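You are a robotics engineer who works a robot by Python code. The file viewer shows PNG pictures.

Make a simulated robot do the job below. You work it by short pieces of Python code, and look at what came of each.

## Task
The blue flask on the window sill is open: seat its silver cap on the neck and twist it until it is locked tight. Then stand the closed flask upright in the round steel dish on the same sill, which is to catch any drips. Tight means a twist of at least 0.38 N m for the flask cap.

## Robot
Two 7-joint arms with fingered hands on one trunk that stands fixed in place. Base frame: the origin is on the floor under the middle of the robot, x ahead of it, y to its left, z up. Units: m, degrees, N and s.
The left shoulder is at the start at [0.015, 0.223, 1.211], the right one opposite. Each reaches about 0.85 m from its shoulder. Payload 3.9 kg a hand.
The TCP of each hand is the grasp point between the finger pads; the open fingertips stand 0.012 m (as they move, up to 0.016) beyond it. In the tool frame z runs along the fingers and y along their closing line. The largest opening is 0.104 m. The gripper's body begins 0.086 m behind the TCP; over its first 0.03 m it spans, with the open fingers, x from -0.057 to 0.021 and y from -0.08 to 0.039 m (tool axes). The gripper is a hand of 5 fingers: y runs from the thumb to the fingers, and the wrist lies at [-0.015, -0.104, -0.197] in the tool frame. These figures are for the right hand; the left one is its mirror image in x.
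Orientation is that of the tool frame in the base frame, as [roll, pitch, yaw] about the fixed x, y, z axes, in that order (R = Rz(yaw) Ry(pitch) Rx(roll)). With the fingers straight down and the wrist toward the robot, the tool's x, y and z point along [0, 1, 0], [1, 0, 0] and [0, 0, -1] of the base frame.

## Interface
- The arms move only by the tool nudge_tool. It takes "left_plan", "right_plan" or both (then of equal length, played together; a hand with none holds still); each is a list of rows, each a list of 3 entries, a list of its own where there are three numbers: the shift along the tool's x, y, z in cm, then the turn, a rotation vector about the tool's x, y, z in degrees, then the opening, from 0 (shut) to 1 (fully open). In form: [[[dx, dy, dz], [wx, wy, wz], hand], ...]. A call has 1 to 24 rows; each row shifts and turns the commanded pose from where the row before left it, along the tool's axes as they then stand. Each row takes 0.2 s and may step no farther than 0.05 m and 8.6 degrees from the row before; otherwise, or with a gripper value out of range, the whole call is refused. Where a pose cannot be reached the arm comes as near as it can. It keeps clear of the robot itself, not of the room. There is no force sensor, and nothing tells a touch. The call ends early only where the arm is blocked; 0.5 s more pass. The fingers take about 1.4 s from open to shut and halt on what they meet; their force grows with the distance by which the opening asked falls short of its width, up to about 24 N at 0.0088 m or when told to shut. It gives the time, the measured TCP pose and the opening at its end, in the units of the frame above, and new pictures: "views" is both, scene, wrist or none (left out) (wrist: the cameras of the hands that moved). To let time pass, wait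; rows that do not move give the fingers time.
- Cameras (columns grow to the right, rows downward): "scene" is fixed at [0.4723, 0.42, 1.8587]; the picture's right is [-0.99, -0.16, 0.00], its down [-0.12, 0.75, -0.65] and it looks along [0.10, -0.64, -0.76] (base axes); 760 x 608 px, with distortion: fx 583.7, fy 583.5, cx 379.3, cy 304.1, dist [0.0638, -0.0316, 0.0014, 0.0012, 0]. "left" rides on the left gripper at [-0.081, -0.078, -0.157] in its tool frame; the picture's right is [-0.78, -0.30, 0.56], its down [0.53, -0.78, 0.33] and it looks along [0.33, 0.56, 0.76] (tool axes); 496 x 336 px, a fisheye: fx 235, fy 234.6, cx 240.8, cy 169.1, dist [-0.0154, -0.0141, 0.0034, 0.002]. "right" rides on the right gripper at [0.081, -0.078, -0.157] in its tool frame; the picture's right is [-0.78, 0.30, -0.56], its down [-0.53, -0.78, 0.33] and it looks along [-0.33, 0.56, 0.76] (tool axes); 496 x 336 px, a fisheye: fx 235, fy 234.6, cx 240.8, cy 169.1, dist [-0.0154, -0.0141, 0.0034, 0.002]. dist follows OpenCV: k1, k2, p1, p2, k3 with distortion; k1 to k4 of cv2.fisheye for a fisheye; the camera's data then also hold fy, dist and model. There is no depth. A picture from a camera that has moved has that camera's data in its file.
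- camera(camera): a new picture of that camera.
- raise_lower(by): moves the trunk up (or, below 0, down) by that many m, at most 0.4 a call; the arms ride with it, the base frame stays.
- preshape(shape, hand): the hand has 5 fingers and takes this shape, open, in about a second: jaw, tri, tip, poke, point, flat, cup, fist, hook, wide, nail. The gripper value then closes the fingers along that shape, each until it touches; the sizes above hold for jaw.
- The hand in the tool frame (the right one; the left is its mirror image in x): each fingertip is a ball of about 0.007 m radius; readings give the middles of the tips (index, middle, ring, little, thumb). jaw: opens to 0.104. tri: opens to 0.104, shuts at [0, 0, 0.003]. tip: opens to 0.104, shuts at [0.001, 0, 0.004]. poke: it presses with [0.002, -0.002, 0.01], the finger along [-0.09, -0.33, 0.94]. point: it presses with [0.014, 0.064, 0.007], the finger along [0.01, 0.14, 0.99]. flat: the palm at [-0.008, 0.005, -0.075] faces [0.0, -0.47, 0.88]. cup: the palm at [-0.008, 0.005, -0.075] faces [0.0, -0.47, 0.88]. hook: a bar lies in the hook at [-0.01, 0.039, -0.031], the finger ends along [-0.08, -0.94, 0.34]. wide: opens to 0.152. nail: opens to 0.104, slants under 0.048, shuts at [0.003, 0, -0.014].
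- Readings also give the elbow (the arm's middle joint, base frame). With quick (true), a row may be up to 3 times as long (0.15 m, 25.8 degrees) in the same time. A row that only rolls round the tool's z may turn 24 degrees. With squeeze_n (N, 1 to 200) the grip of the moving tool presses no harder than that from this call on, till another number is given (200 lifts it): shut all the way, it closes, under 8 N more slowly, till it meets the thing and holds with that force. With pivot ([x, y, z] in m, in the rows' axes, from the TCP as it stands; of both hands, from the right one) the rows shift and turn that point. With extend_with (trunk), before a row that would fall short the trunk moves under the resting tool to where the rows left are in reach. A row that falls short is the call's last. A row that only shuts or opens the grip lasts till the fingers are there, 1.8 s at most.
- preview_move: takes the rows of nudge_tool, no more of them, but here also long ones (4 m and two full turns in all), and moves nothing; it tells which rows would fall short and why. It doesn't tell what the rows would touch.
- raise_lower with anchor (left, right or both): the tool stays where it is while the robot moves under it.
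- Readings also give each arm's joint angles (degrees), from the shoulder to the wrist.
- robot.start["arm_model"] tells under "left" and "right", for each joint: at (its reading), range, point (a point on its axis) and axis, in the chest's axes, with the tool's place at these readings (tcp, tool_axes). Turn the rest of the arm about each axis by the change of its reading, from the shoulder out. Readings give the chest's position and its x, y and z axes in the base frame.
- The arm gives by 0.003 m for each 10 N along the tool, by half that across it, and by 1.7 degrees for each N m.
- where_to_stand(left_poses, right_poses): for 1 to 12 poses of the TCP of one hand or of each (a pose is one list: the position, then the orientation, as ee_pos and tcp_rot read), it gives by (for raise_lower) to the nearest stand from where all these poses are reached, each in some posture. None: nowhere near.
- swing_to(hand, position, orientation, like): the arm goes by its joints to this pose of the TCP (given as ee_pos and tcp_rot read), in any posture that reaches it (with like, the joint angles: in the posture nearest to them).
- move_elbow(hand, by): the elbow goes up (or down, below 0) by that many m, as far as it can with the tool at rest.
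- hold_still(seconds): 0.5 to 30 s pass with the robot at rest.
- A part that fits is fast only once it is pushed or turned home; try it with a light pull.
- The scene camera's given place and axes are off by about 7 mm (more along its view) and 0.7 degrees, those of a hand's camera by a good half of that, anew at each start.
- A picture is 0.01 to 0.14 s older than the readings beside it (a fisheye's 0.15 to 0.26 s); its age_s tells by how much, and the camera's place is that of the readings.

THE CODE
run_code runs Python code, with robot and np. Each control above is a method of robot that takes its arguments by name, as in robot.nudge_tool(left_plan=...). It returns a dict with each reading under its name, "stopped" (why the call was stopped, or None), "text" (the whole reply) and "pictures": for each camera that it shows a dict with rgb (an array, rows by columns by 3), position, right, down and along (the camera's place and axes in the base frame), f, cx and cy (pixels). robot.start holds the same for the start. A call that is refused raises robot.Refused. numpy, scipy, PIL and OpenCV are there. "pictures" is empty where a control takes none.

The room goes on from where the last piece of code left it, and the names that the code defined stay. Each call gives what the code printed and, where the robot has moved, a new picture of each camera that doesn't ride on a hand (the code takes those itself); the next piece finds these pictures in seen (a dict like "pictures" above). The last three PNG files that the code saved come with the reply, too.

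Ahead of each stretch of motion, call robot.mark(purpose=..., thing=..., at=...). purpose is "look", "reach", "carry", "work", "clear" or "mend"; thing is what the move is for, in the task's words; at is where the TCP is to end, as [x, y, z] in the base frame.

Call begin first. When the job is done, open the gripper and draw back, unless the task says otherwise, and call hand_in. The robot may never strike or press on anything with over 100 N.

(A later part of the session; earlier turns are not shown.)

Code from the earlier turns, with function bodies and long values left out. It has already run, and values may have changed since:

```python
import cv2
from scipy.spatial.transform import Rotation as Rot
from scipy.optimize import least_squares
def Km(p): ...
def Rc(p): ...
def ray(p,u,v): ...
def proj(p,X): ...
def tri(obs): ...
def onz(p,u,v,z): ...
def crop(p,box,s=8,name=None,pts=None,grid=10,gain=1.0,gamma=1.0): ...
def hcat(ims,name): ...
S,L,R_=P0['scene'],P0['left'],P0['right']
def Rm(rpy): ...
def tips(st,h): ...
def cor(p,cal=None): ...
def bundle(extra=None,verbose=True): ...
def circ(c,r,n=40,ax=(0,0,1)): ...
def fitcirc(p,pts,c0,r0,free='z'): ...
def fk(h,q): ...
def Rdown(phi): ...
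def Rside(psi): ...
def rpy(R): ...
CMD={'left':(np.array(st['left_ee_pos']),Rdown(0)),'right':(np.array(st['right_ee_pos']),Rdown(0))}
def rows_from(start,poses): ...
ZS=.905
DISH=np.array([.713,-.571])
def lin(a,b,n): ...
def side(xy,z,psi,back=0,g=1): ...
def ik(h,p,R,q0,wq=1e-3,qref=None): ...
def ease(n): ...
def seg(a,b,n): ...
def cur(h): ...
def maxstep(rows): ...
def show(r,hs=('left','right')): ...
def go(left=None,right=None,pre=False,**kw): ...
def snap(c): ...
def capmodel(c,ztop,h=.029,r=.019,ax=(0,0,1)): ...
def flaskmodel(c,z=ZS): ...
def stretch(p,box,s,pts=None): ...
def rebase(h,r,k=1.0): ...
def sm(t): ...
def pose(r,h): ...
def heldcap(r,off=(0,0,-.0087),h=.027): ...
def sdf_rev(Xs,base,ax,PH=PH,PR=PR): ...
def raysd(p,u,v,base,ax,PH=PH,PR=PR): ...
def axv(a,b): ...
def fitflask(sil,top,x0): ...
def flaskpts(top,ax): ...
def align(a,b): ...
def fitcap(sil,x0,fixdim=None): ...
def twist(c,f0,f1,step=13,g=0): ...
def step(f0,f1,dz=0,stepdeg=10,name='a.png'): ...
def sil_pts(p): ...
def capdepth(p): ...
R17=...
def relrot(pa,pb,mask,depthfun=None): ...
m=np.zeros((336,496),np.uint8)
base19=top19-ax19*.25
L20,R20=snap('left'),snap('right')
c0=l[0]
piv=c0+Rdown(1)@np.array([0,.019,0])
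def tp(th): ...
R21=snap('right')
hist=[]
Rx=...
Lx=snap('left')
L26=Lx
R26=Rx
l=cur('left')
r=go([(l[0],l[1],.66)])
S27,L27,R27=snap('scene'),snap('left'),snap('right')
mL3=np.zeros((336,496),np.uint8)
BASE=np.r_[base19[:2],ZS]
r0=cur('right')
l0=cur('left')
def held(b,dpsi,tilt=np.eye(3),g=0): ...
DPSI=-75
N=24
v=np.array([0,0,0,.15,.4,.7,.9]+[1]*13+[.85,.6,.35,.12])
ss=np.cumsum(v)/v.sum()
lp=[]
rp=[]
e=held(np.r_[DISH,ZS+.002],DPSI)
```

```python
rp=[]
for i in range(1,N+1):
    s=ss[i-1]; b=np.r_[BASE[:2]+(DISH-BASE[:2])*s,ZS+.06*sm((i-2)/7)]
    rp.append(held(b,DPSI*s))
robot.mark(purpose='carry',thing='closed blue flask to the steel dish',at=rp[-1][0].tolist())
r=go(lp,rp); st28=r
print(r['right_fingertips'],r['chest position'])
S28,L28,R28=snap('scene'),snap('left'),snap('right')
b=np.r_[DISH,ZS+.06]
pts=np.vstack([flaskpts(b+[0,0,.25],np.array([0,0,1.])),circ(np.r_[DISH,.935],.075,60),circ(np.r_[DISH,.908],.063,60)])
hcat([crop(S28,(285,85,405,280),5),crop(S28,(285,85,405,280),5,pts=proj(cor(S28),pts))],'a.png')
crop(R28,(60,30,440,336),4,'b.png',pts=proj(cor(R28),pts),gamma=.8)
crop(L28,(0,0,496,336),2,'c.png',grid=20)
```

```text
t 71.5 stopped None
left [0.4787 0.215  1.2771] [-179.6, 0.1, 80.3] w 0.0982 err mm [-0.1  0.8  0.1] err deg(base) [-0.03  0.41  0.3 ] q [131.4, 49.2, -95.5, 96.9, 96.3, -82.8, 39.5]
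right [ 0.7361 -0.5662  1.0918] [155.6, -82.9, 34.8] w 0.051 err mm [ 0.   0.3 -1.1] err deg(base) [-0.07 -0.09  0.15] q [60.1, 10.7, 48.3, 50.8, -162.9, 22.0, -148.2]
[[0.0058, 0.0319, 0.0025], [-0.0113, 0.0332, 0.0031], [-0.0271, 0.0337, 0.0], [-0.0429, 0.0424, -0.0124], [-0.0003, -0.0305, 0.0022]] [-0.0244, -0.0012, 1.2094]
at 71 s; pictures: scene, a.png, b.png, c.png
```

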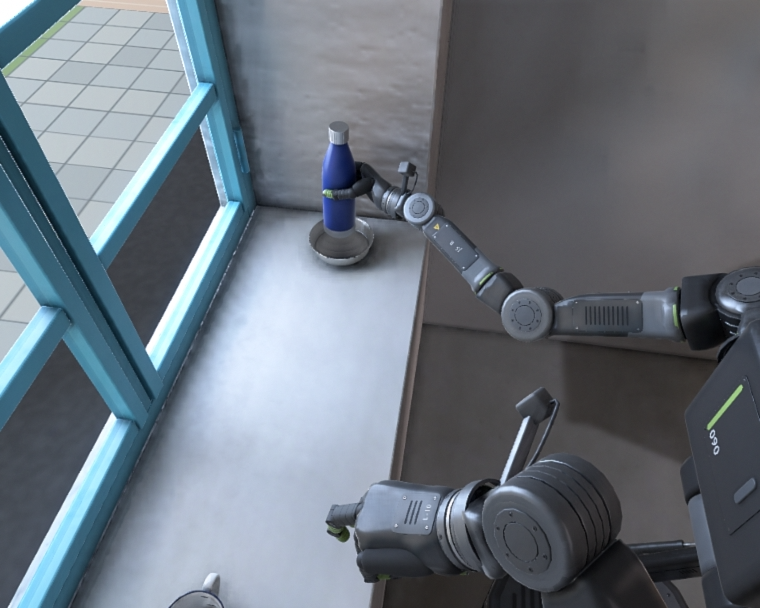

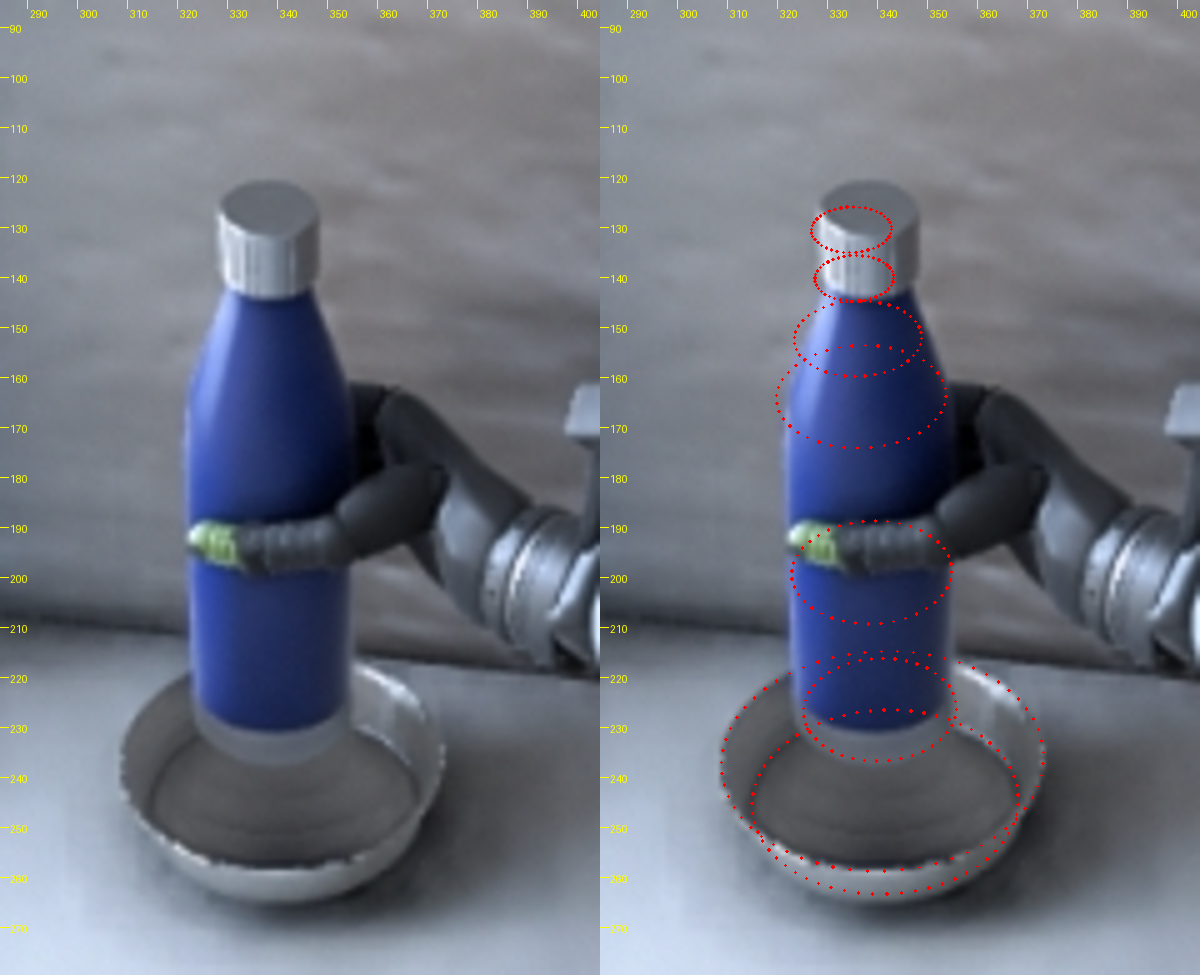

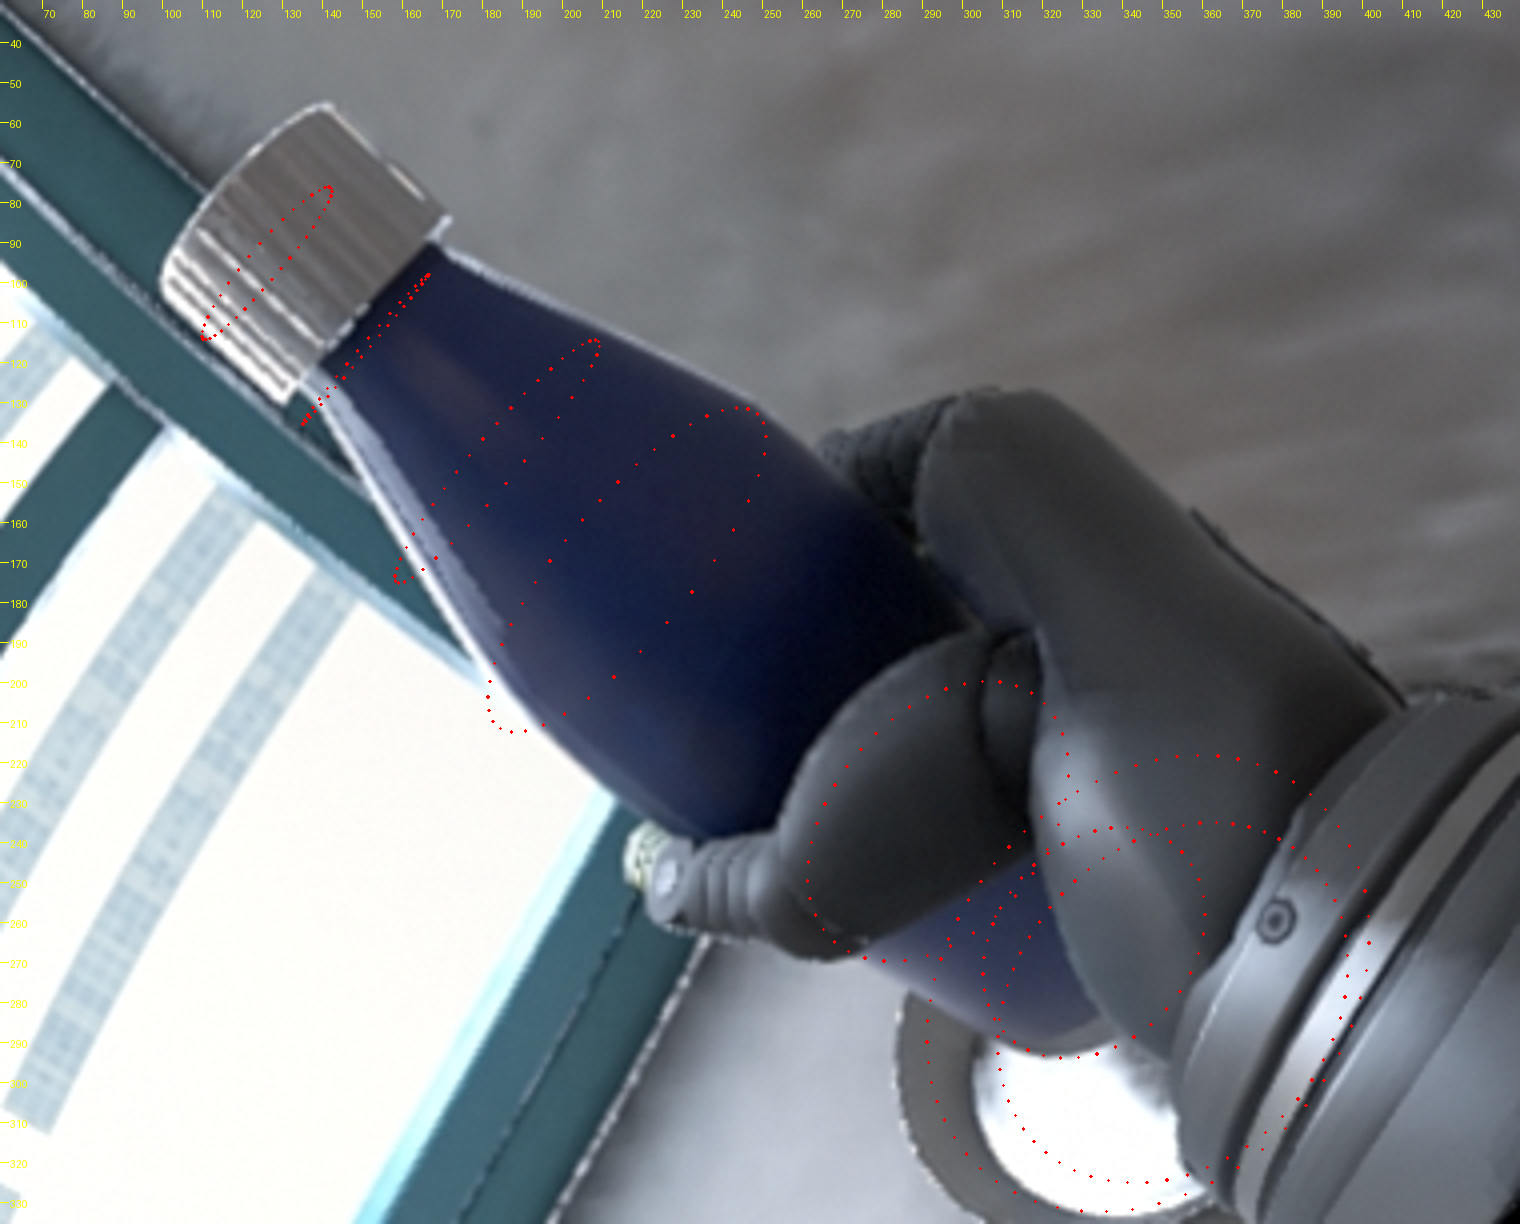

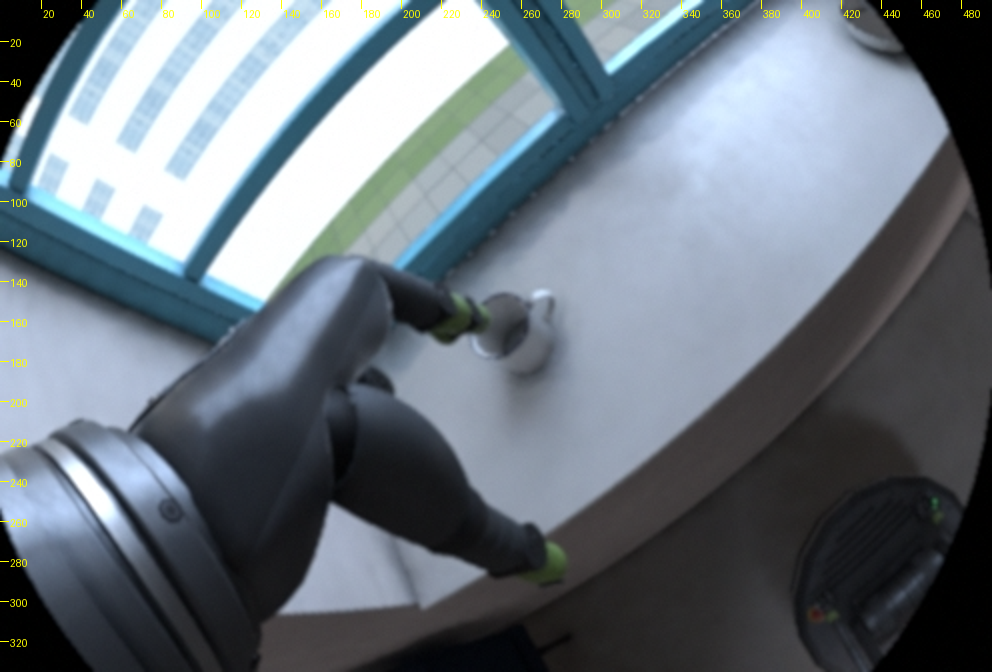

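```python
sil=[(R28,[(140.5,134),(150,151),(165,178),(180,200),(200,217),(222,234),(175,92.5),(200,104),(225,117.5),(248,130),(262,142),(276,269),(292,278),(306,288),(324,293.5),(340,290)]),
(S28,[(321.7,168),(322,185),(322.7,210),(323.5,226),(328,234),(338,237.5),(349,234),(355,224),(355,208),(355,163),(350.5,151),(326.3,152)])]
top28,ax28=fitflask(sil,[],[707,-571,1215,-2,0])
rimS=[(308.5,238),(320,254.5),(340,259),(356,256),(373.3,235),(362,220),(343,214.5),(325,218.5)]
rimR=[(286,279),(283.3,292),(284.5,305),(290,319),(298,329),(305,335)]
flS=[(314.5,246),(322,233),(341,226.5),(358,230.5),(367.5,242)]
flR=[(304,289),(302.5,299),(305,312),(314,325),(326,331.5),(340,333.5),(354,331),(362,327)]
def f(x):
    r=[]
    for p,pts,z,rad in [(S,rimS,x[2],x[3]),(R28,rimR,x[2],x[3]),(S,flS,x[4],x[5]),(R28,flR,x[4],x[5])]:
        r+=[(np.linalg.norm(onz(cor(p),u,v,z)[:2]-x[:2])-rad)*1000 for u,v in pts]
    return r
s=least_squares(f,[.713,-.565,.94,.075,.91,.062],x_scale=.001); print(s.x,s.fun.round(1)); dishfit=s.x
```

```text
top [ 707.4 -573.7 1212.9] tilt toward +x,+y [-2.03 -0.67] base [ 716.3 -570.8  963.1] res [ 0.6  0.3  0.4 -0.7 -0.9 -0.1  1.5  1.  -0.6 -1.4 -1.  -0.2 -0.8  0.9 -0.5  0.3 -0.2  0.2  0.6  0.4  0.   0.4 -0.7  0.8  0.5 -0.1 -0.3 -1.4]
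[ 0.7109 -0.5585  0.9462  0.0744  0.9194  0.0623] [-0.4  0.3  0.1  0.2  0.9 -0.5  1.1 -1.8  1.2  1.6  0.3 -0.9 -1.4 -0.6 -0.  -0.6  0.6 -0.3 -0.2 -0.6  0.5  0.5  0.3 -0.1  0.   0.3 -0.3]
at 71 s; pictures: none, as the robot has not moved
```

```python
base28=top28-ax28*.25; Q=align(ax28,np.array([0,0,1.])); rc=cur('right')
D2=np.array([.711,-.560])
def put(z): return (np.r_[D2,z]+Q@(rc[0]-base28),Q@rc[1],0)
robot.mark(purpose='carry',thing='stand the closed flask in the steel dish',at=put(.917)[0].tolist())
rp=seg(rc,put(.922),7); go(right=rp,pre=True)
r=go(right=rp); st29=r
S29,R29=snap('scene'),snap('right')
hcat([crop(S29,(295,120,395,280),5),crop(R29,(250,240,380,336),7,gamma=.8)],'a.png')
```

```text
{'right_plan': (np.float64(0.99), np.float64(0.49))}
['every row is in reach']
t 73.4 stopped None
left [0.4787 0.2151 1.2771] [-179.6, 0.1, 80.3] w 0.0982 err mm [-0.1  0.9  0.1] err deg(base) [-0.03  0.41  0.3 ] q [131.4, 49.2, -95.5, 96.9, 96.3, -82.8, 39.5]
right [ 0.7349 -0.5539  1.0512] [160.8, -80.6, 29.6] w 0.0505 err mm [-0.5  0.3  0.2] err deg(base) [0.02 0.23 0.1 ] q [55.9, 10.4, 45.2, 50.1, -162.8, 19.1, -145.5]
at 73 s; pictures: scene, a.png
```

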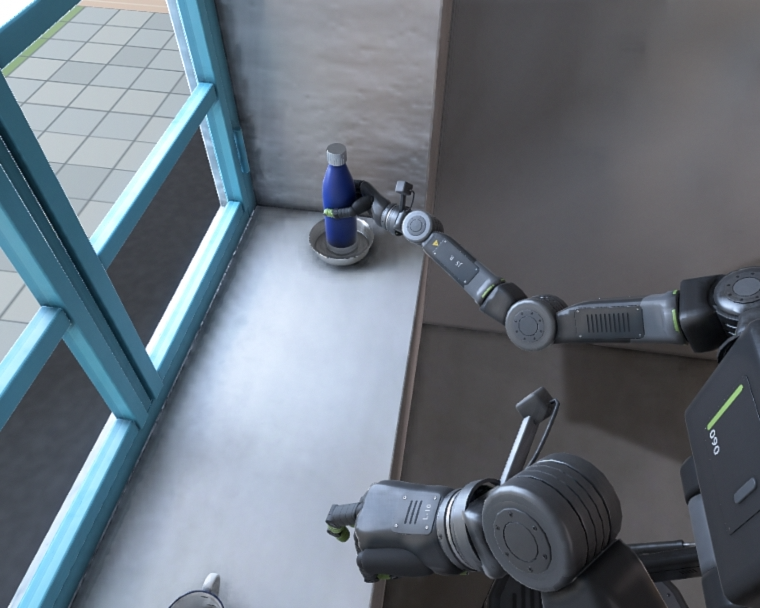

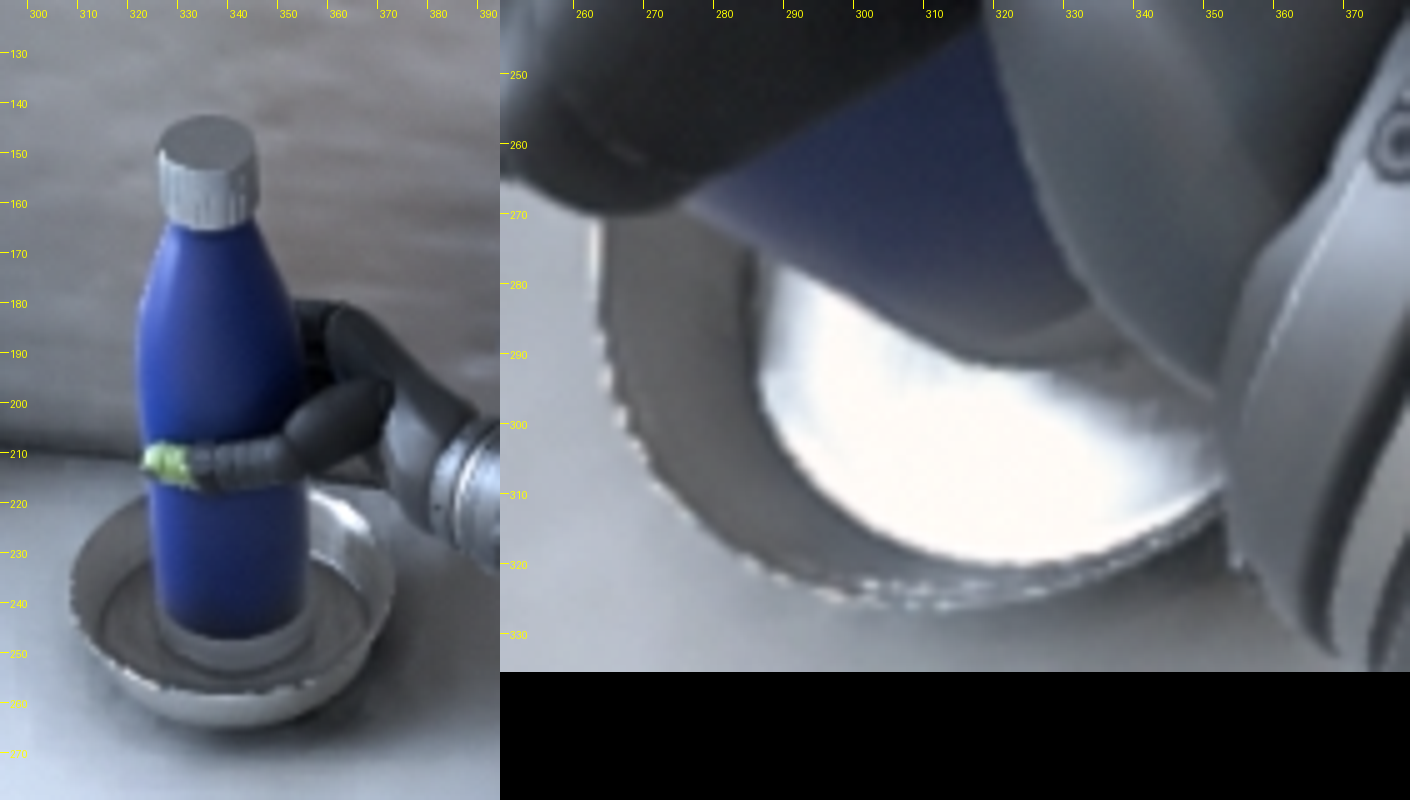

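```python
z=.922
for k in range(5):
    z-=.004; r=go(right=[put(z)]); ez=r['right_ee_pos'][2]-CMD['right'][0][2]; print('>>',round(z,3),round(ez*1000,1),r['chest position'])
    if ez>.0018: break
st30=r; S30,R30=snap('scene'),snap('right')
hcat([crop(S30,(295,120,395,280),5),crop(R30,(250,240,380,336),7,gamma=.8)],'a.png')
crop(R30,(60,30,440,336),3,'b.png',gamma=.8)
```

```text
t 74.2 stopped None
left [0.4784 0.2155 1.2772] [-179.7, 0.2, 80.3] w 0.0982 err mm [-0.4  1.3  0.2] err deg(base) [-0.15  0.33  0.3 ] q [131.4, 49.2, -95.5, 96.9, 96.3, -82.8, 39.5]
right [ 0.735  -0.5552  1.0475] [160.6, -80.6, 29.6] w 0.0508 err mm [-0.4 -1.   0.5] err deg(base) [-0.01  0.21 -0.1 ] q [55.7, 10.7, 44.8, 49.5, -162.1, 18.5, -145.6]
>> 0.918 0.5 [-0.0249, -0.0008, 1.2096]
t 74.7 stopped None
left [0.4764 0.2152 1.2777] [-179.7, 0.2, 80.3] w 0.0982 err mm [-2.4  1.   0.7] err deg(base) [-0.15  0.33  0.3 ] q [131.3, 49.2, -95.6, 96.9, 96.3, -82.7, 39.5]
right [ 0.7347 -0.5535  1.0459] [159.3, -80.6, 31.1] w 0.0507 err mm [-0.7  0.7  2.9] err deg(base) [-0.19  0.1   0.12] q [55.6, 11.0, 44.3, 48.9, -161.5, 17.9, -145.8]
>> 0.914 2.9 [-0.0236, -0.0002, 1.2113]
at 75 s; pictures: scene, a.png, b.png
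```

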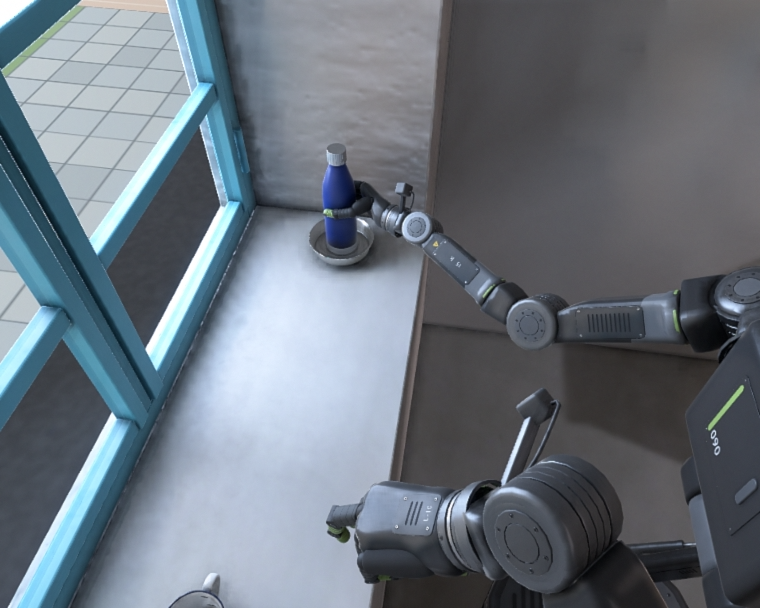

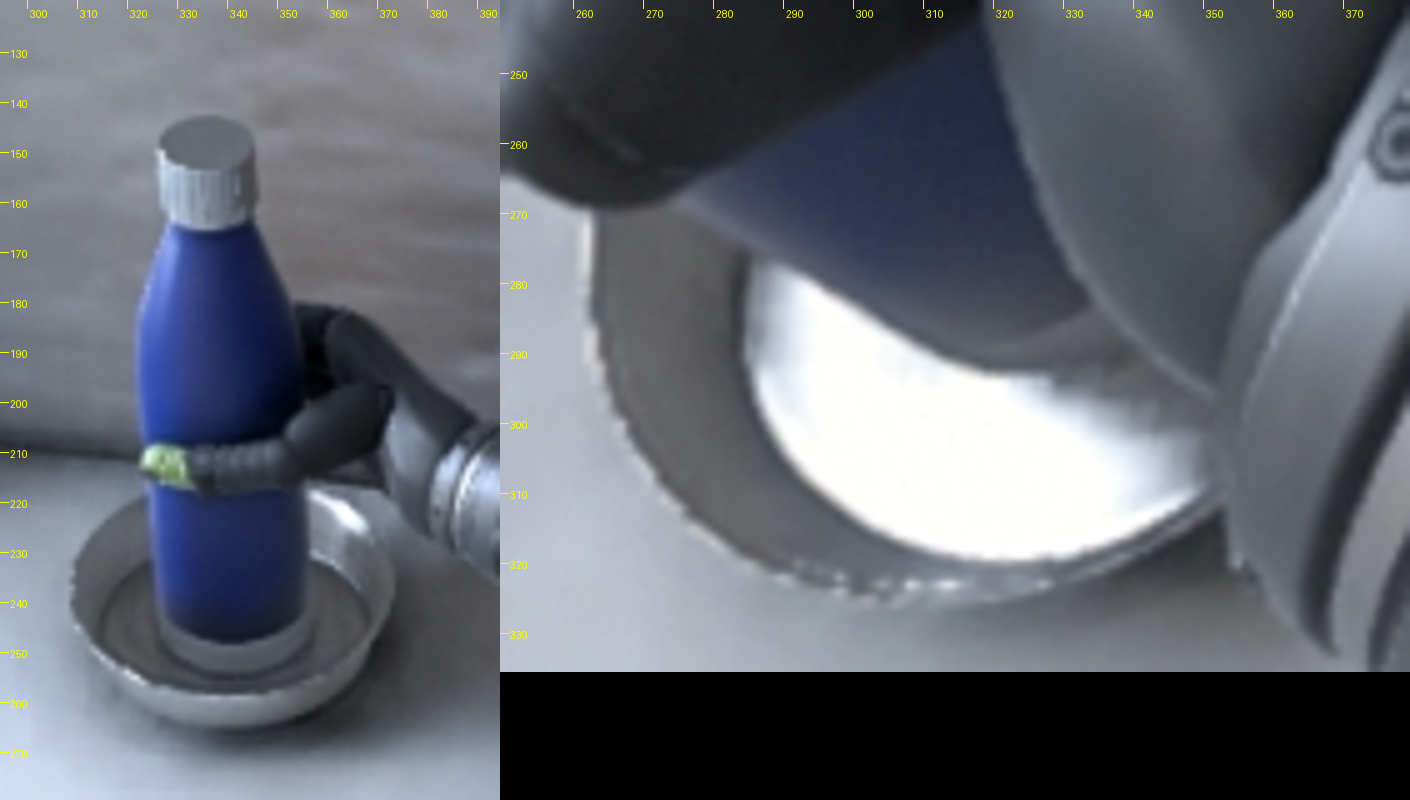

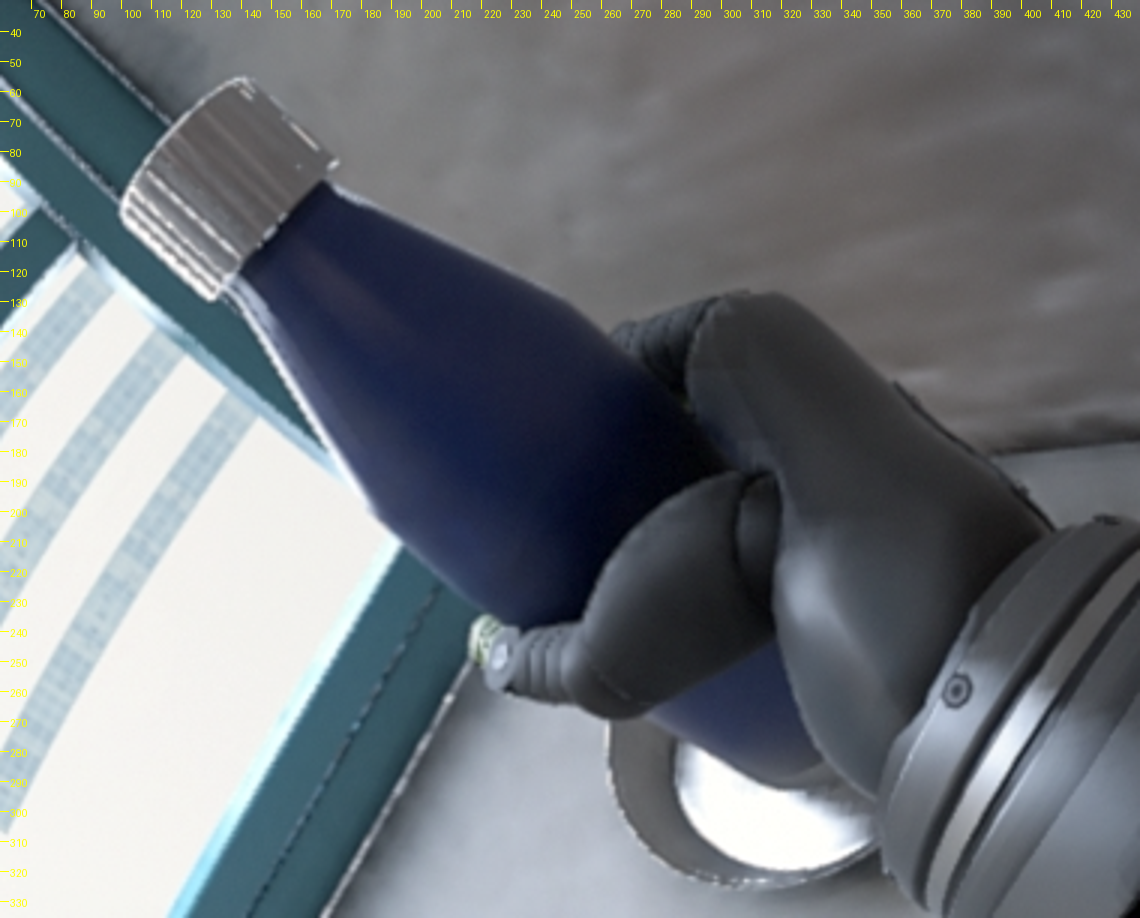

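```python
rc=cur('right'); p0=rc[0]+[0,0,.004]
d=np.array([np.cos(np.radians(6)),np.sin(np.radians(6)),0])
pl=[(p0,rc[1],0),(p0,rc[1],1)]
for t in (.008,.025,.05,.08,.11,.14,.168,.188,.198):
    u=sm((t-.08)/.118); pl.append((p0-d*t+np.array([0,.045*u,.035*u]),Rot.from_euler('z',8*u,degrees=True).as_matrix()@rc[1],1))
go(right=pl,pre=True)
robot.mark(purpose='clear',thing='let go of the flask and draw back',at=pl[-1][0].tolist())
r=go(right=pl); st31=r
S31,R31=snap('scene'),snap('right')
pts=flaskpts(np.r_[D2,.92+.25],np.array([0,0,1.]))
hcat([crop(S31,(295,120,395,280),5),crop(S31,(295,120,395,280),5,pts=proj(cor(S31),pts))],'a.png')
crop(R31,(0,0,496,336),3,'b.png',gamma=.8,grid=20,pts=proj(cor(R31),pts))
```

```text
{'right_plan': (np.float64(3.47), np.float64(2.81))}
['every row is in reach']
t 79.3 stopped None
left [0.4764 0.215  1.2777] [-179.7, 0.2, 80.3] w 0.0982 err mm [-2.4  0.8  0.7] err deg(base) [-0.15  0.33  0.3 ] q [131.2, 49.0, -95.6, 96.6, 96.2, -82.7, 39.4]
right [ 0.5374 -0.5297  1.0812] [159.4, -80.8, 38.8] w 0.1016 err mm [-1.   0.2 -0.8] err deg(base) [-0.07 -0.07 -0.08] q [22.0, 13.6, 41.3, 103.6, -148.7, 49.7, -125.8]
at 79 s; pictures: scene, a.png, b.png
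```

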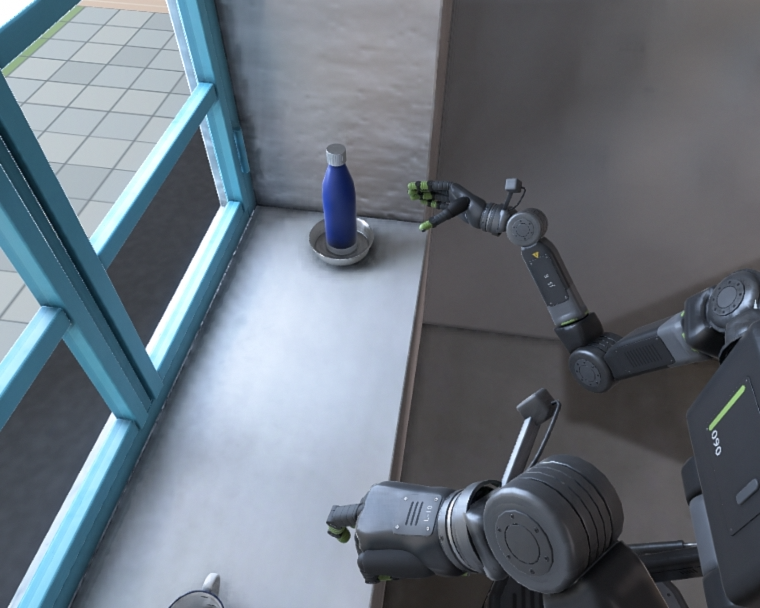

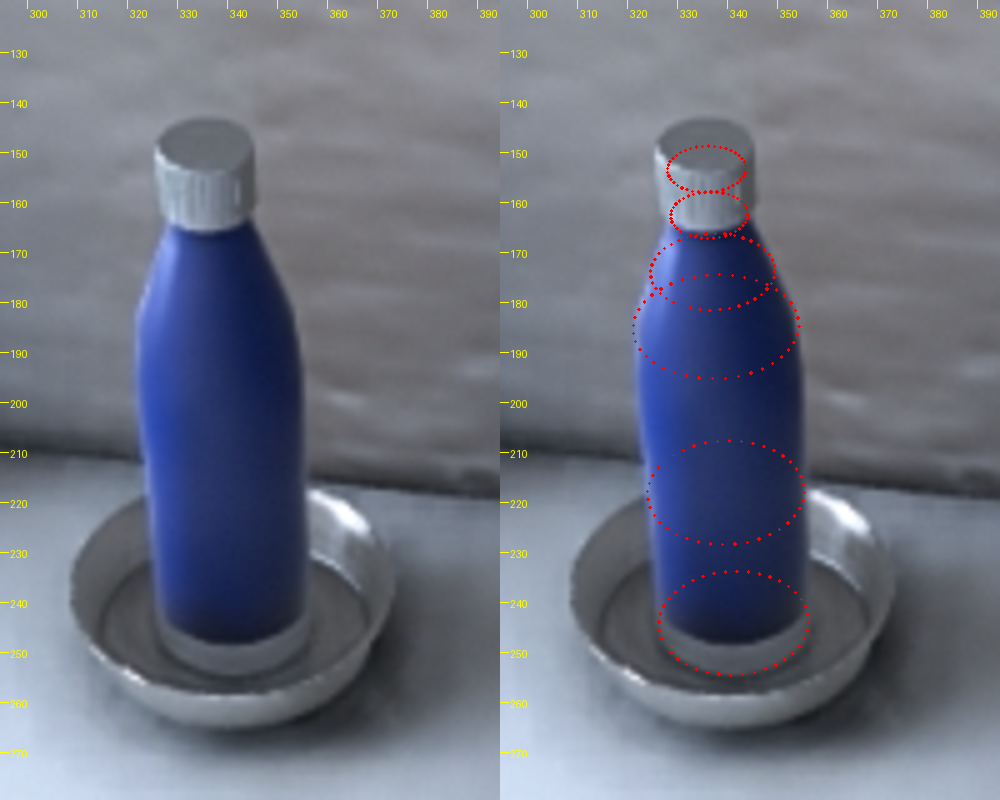

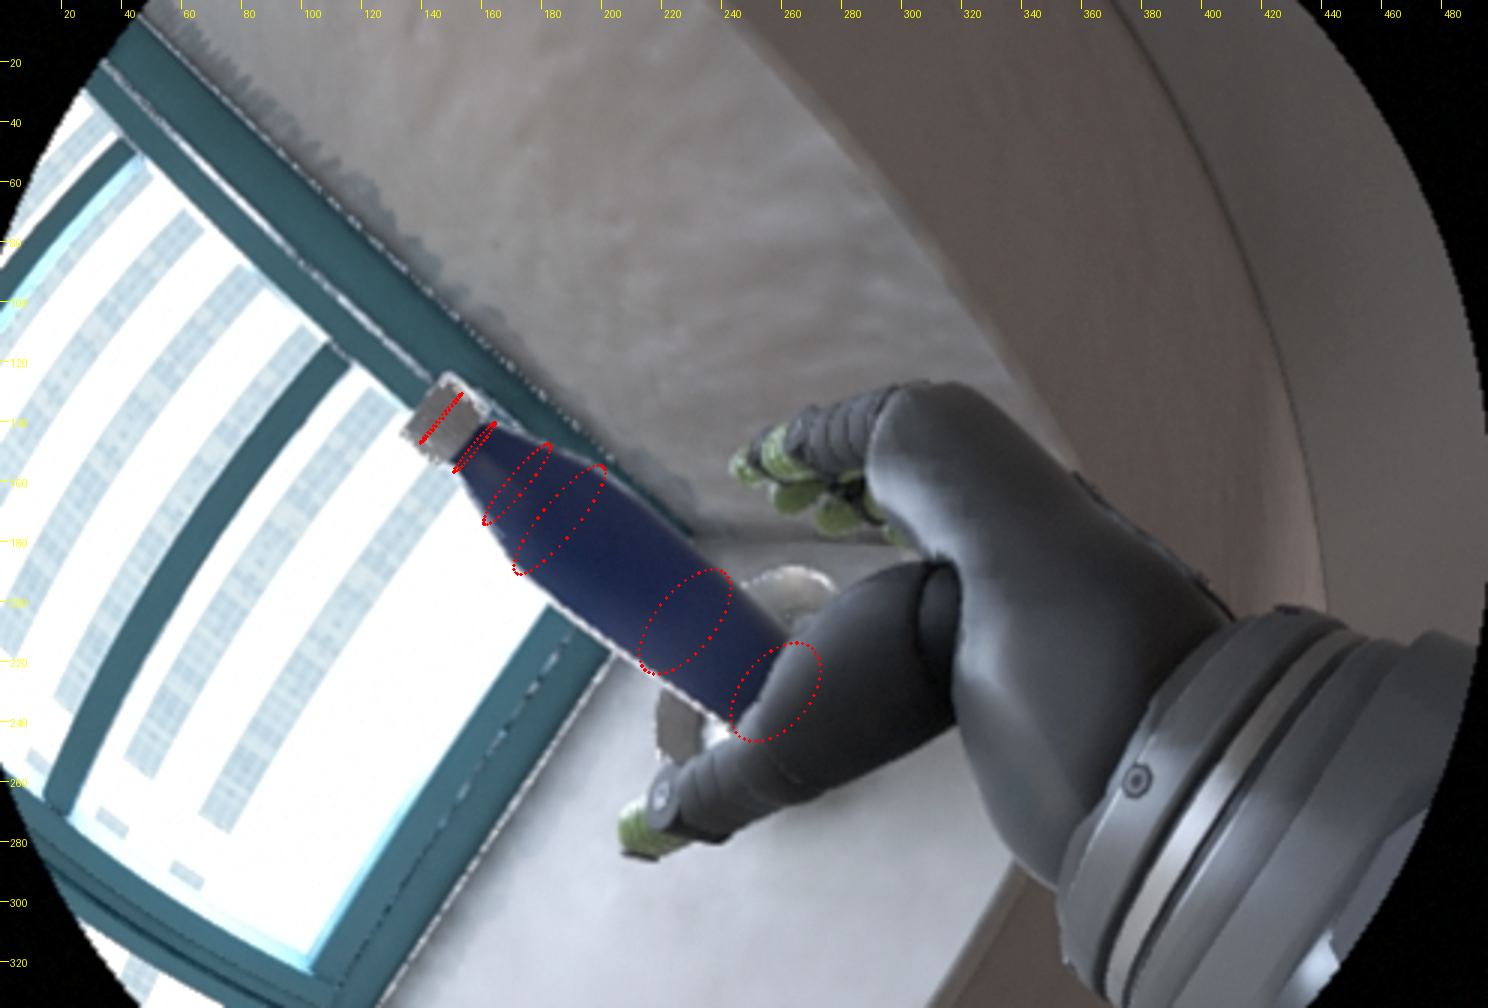

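Request:
hand_in()

```text
Handed in.
```

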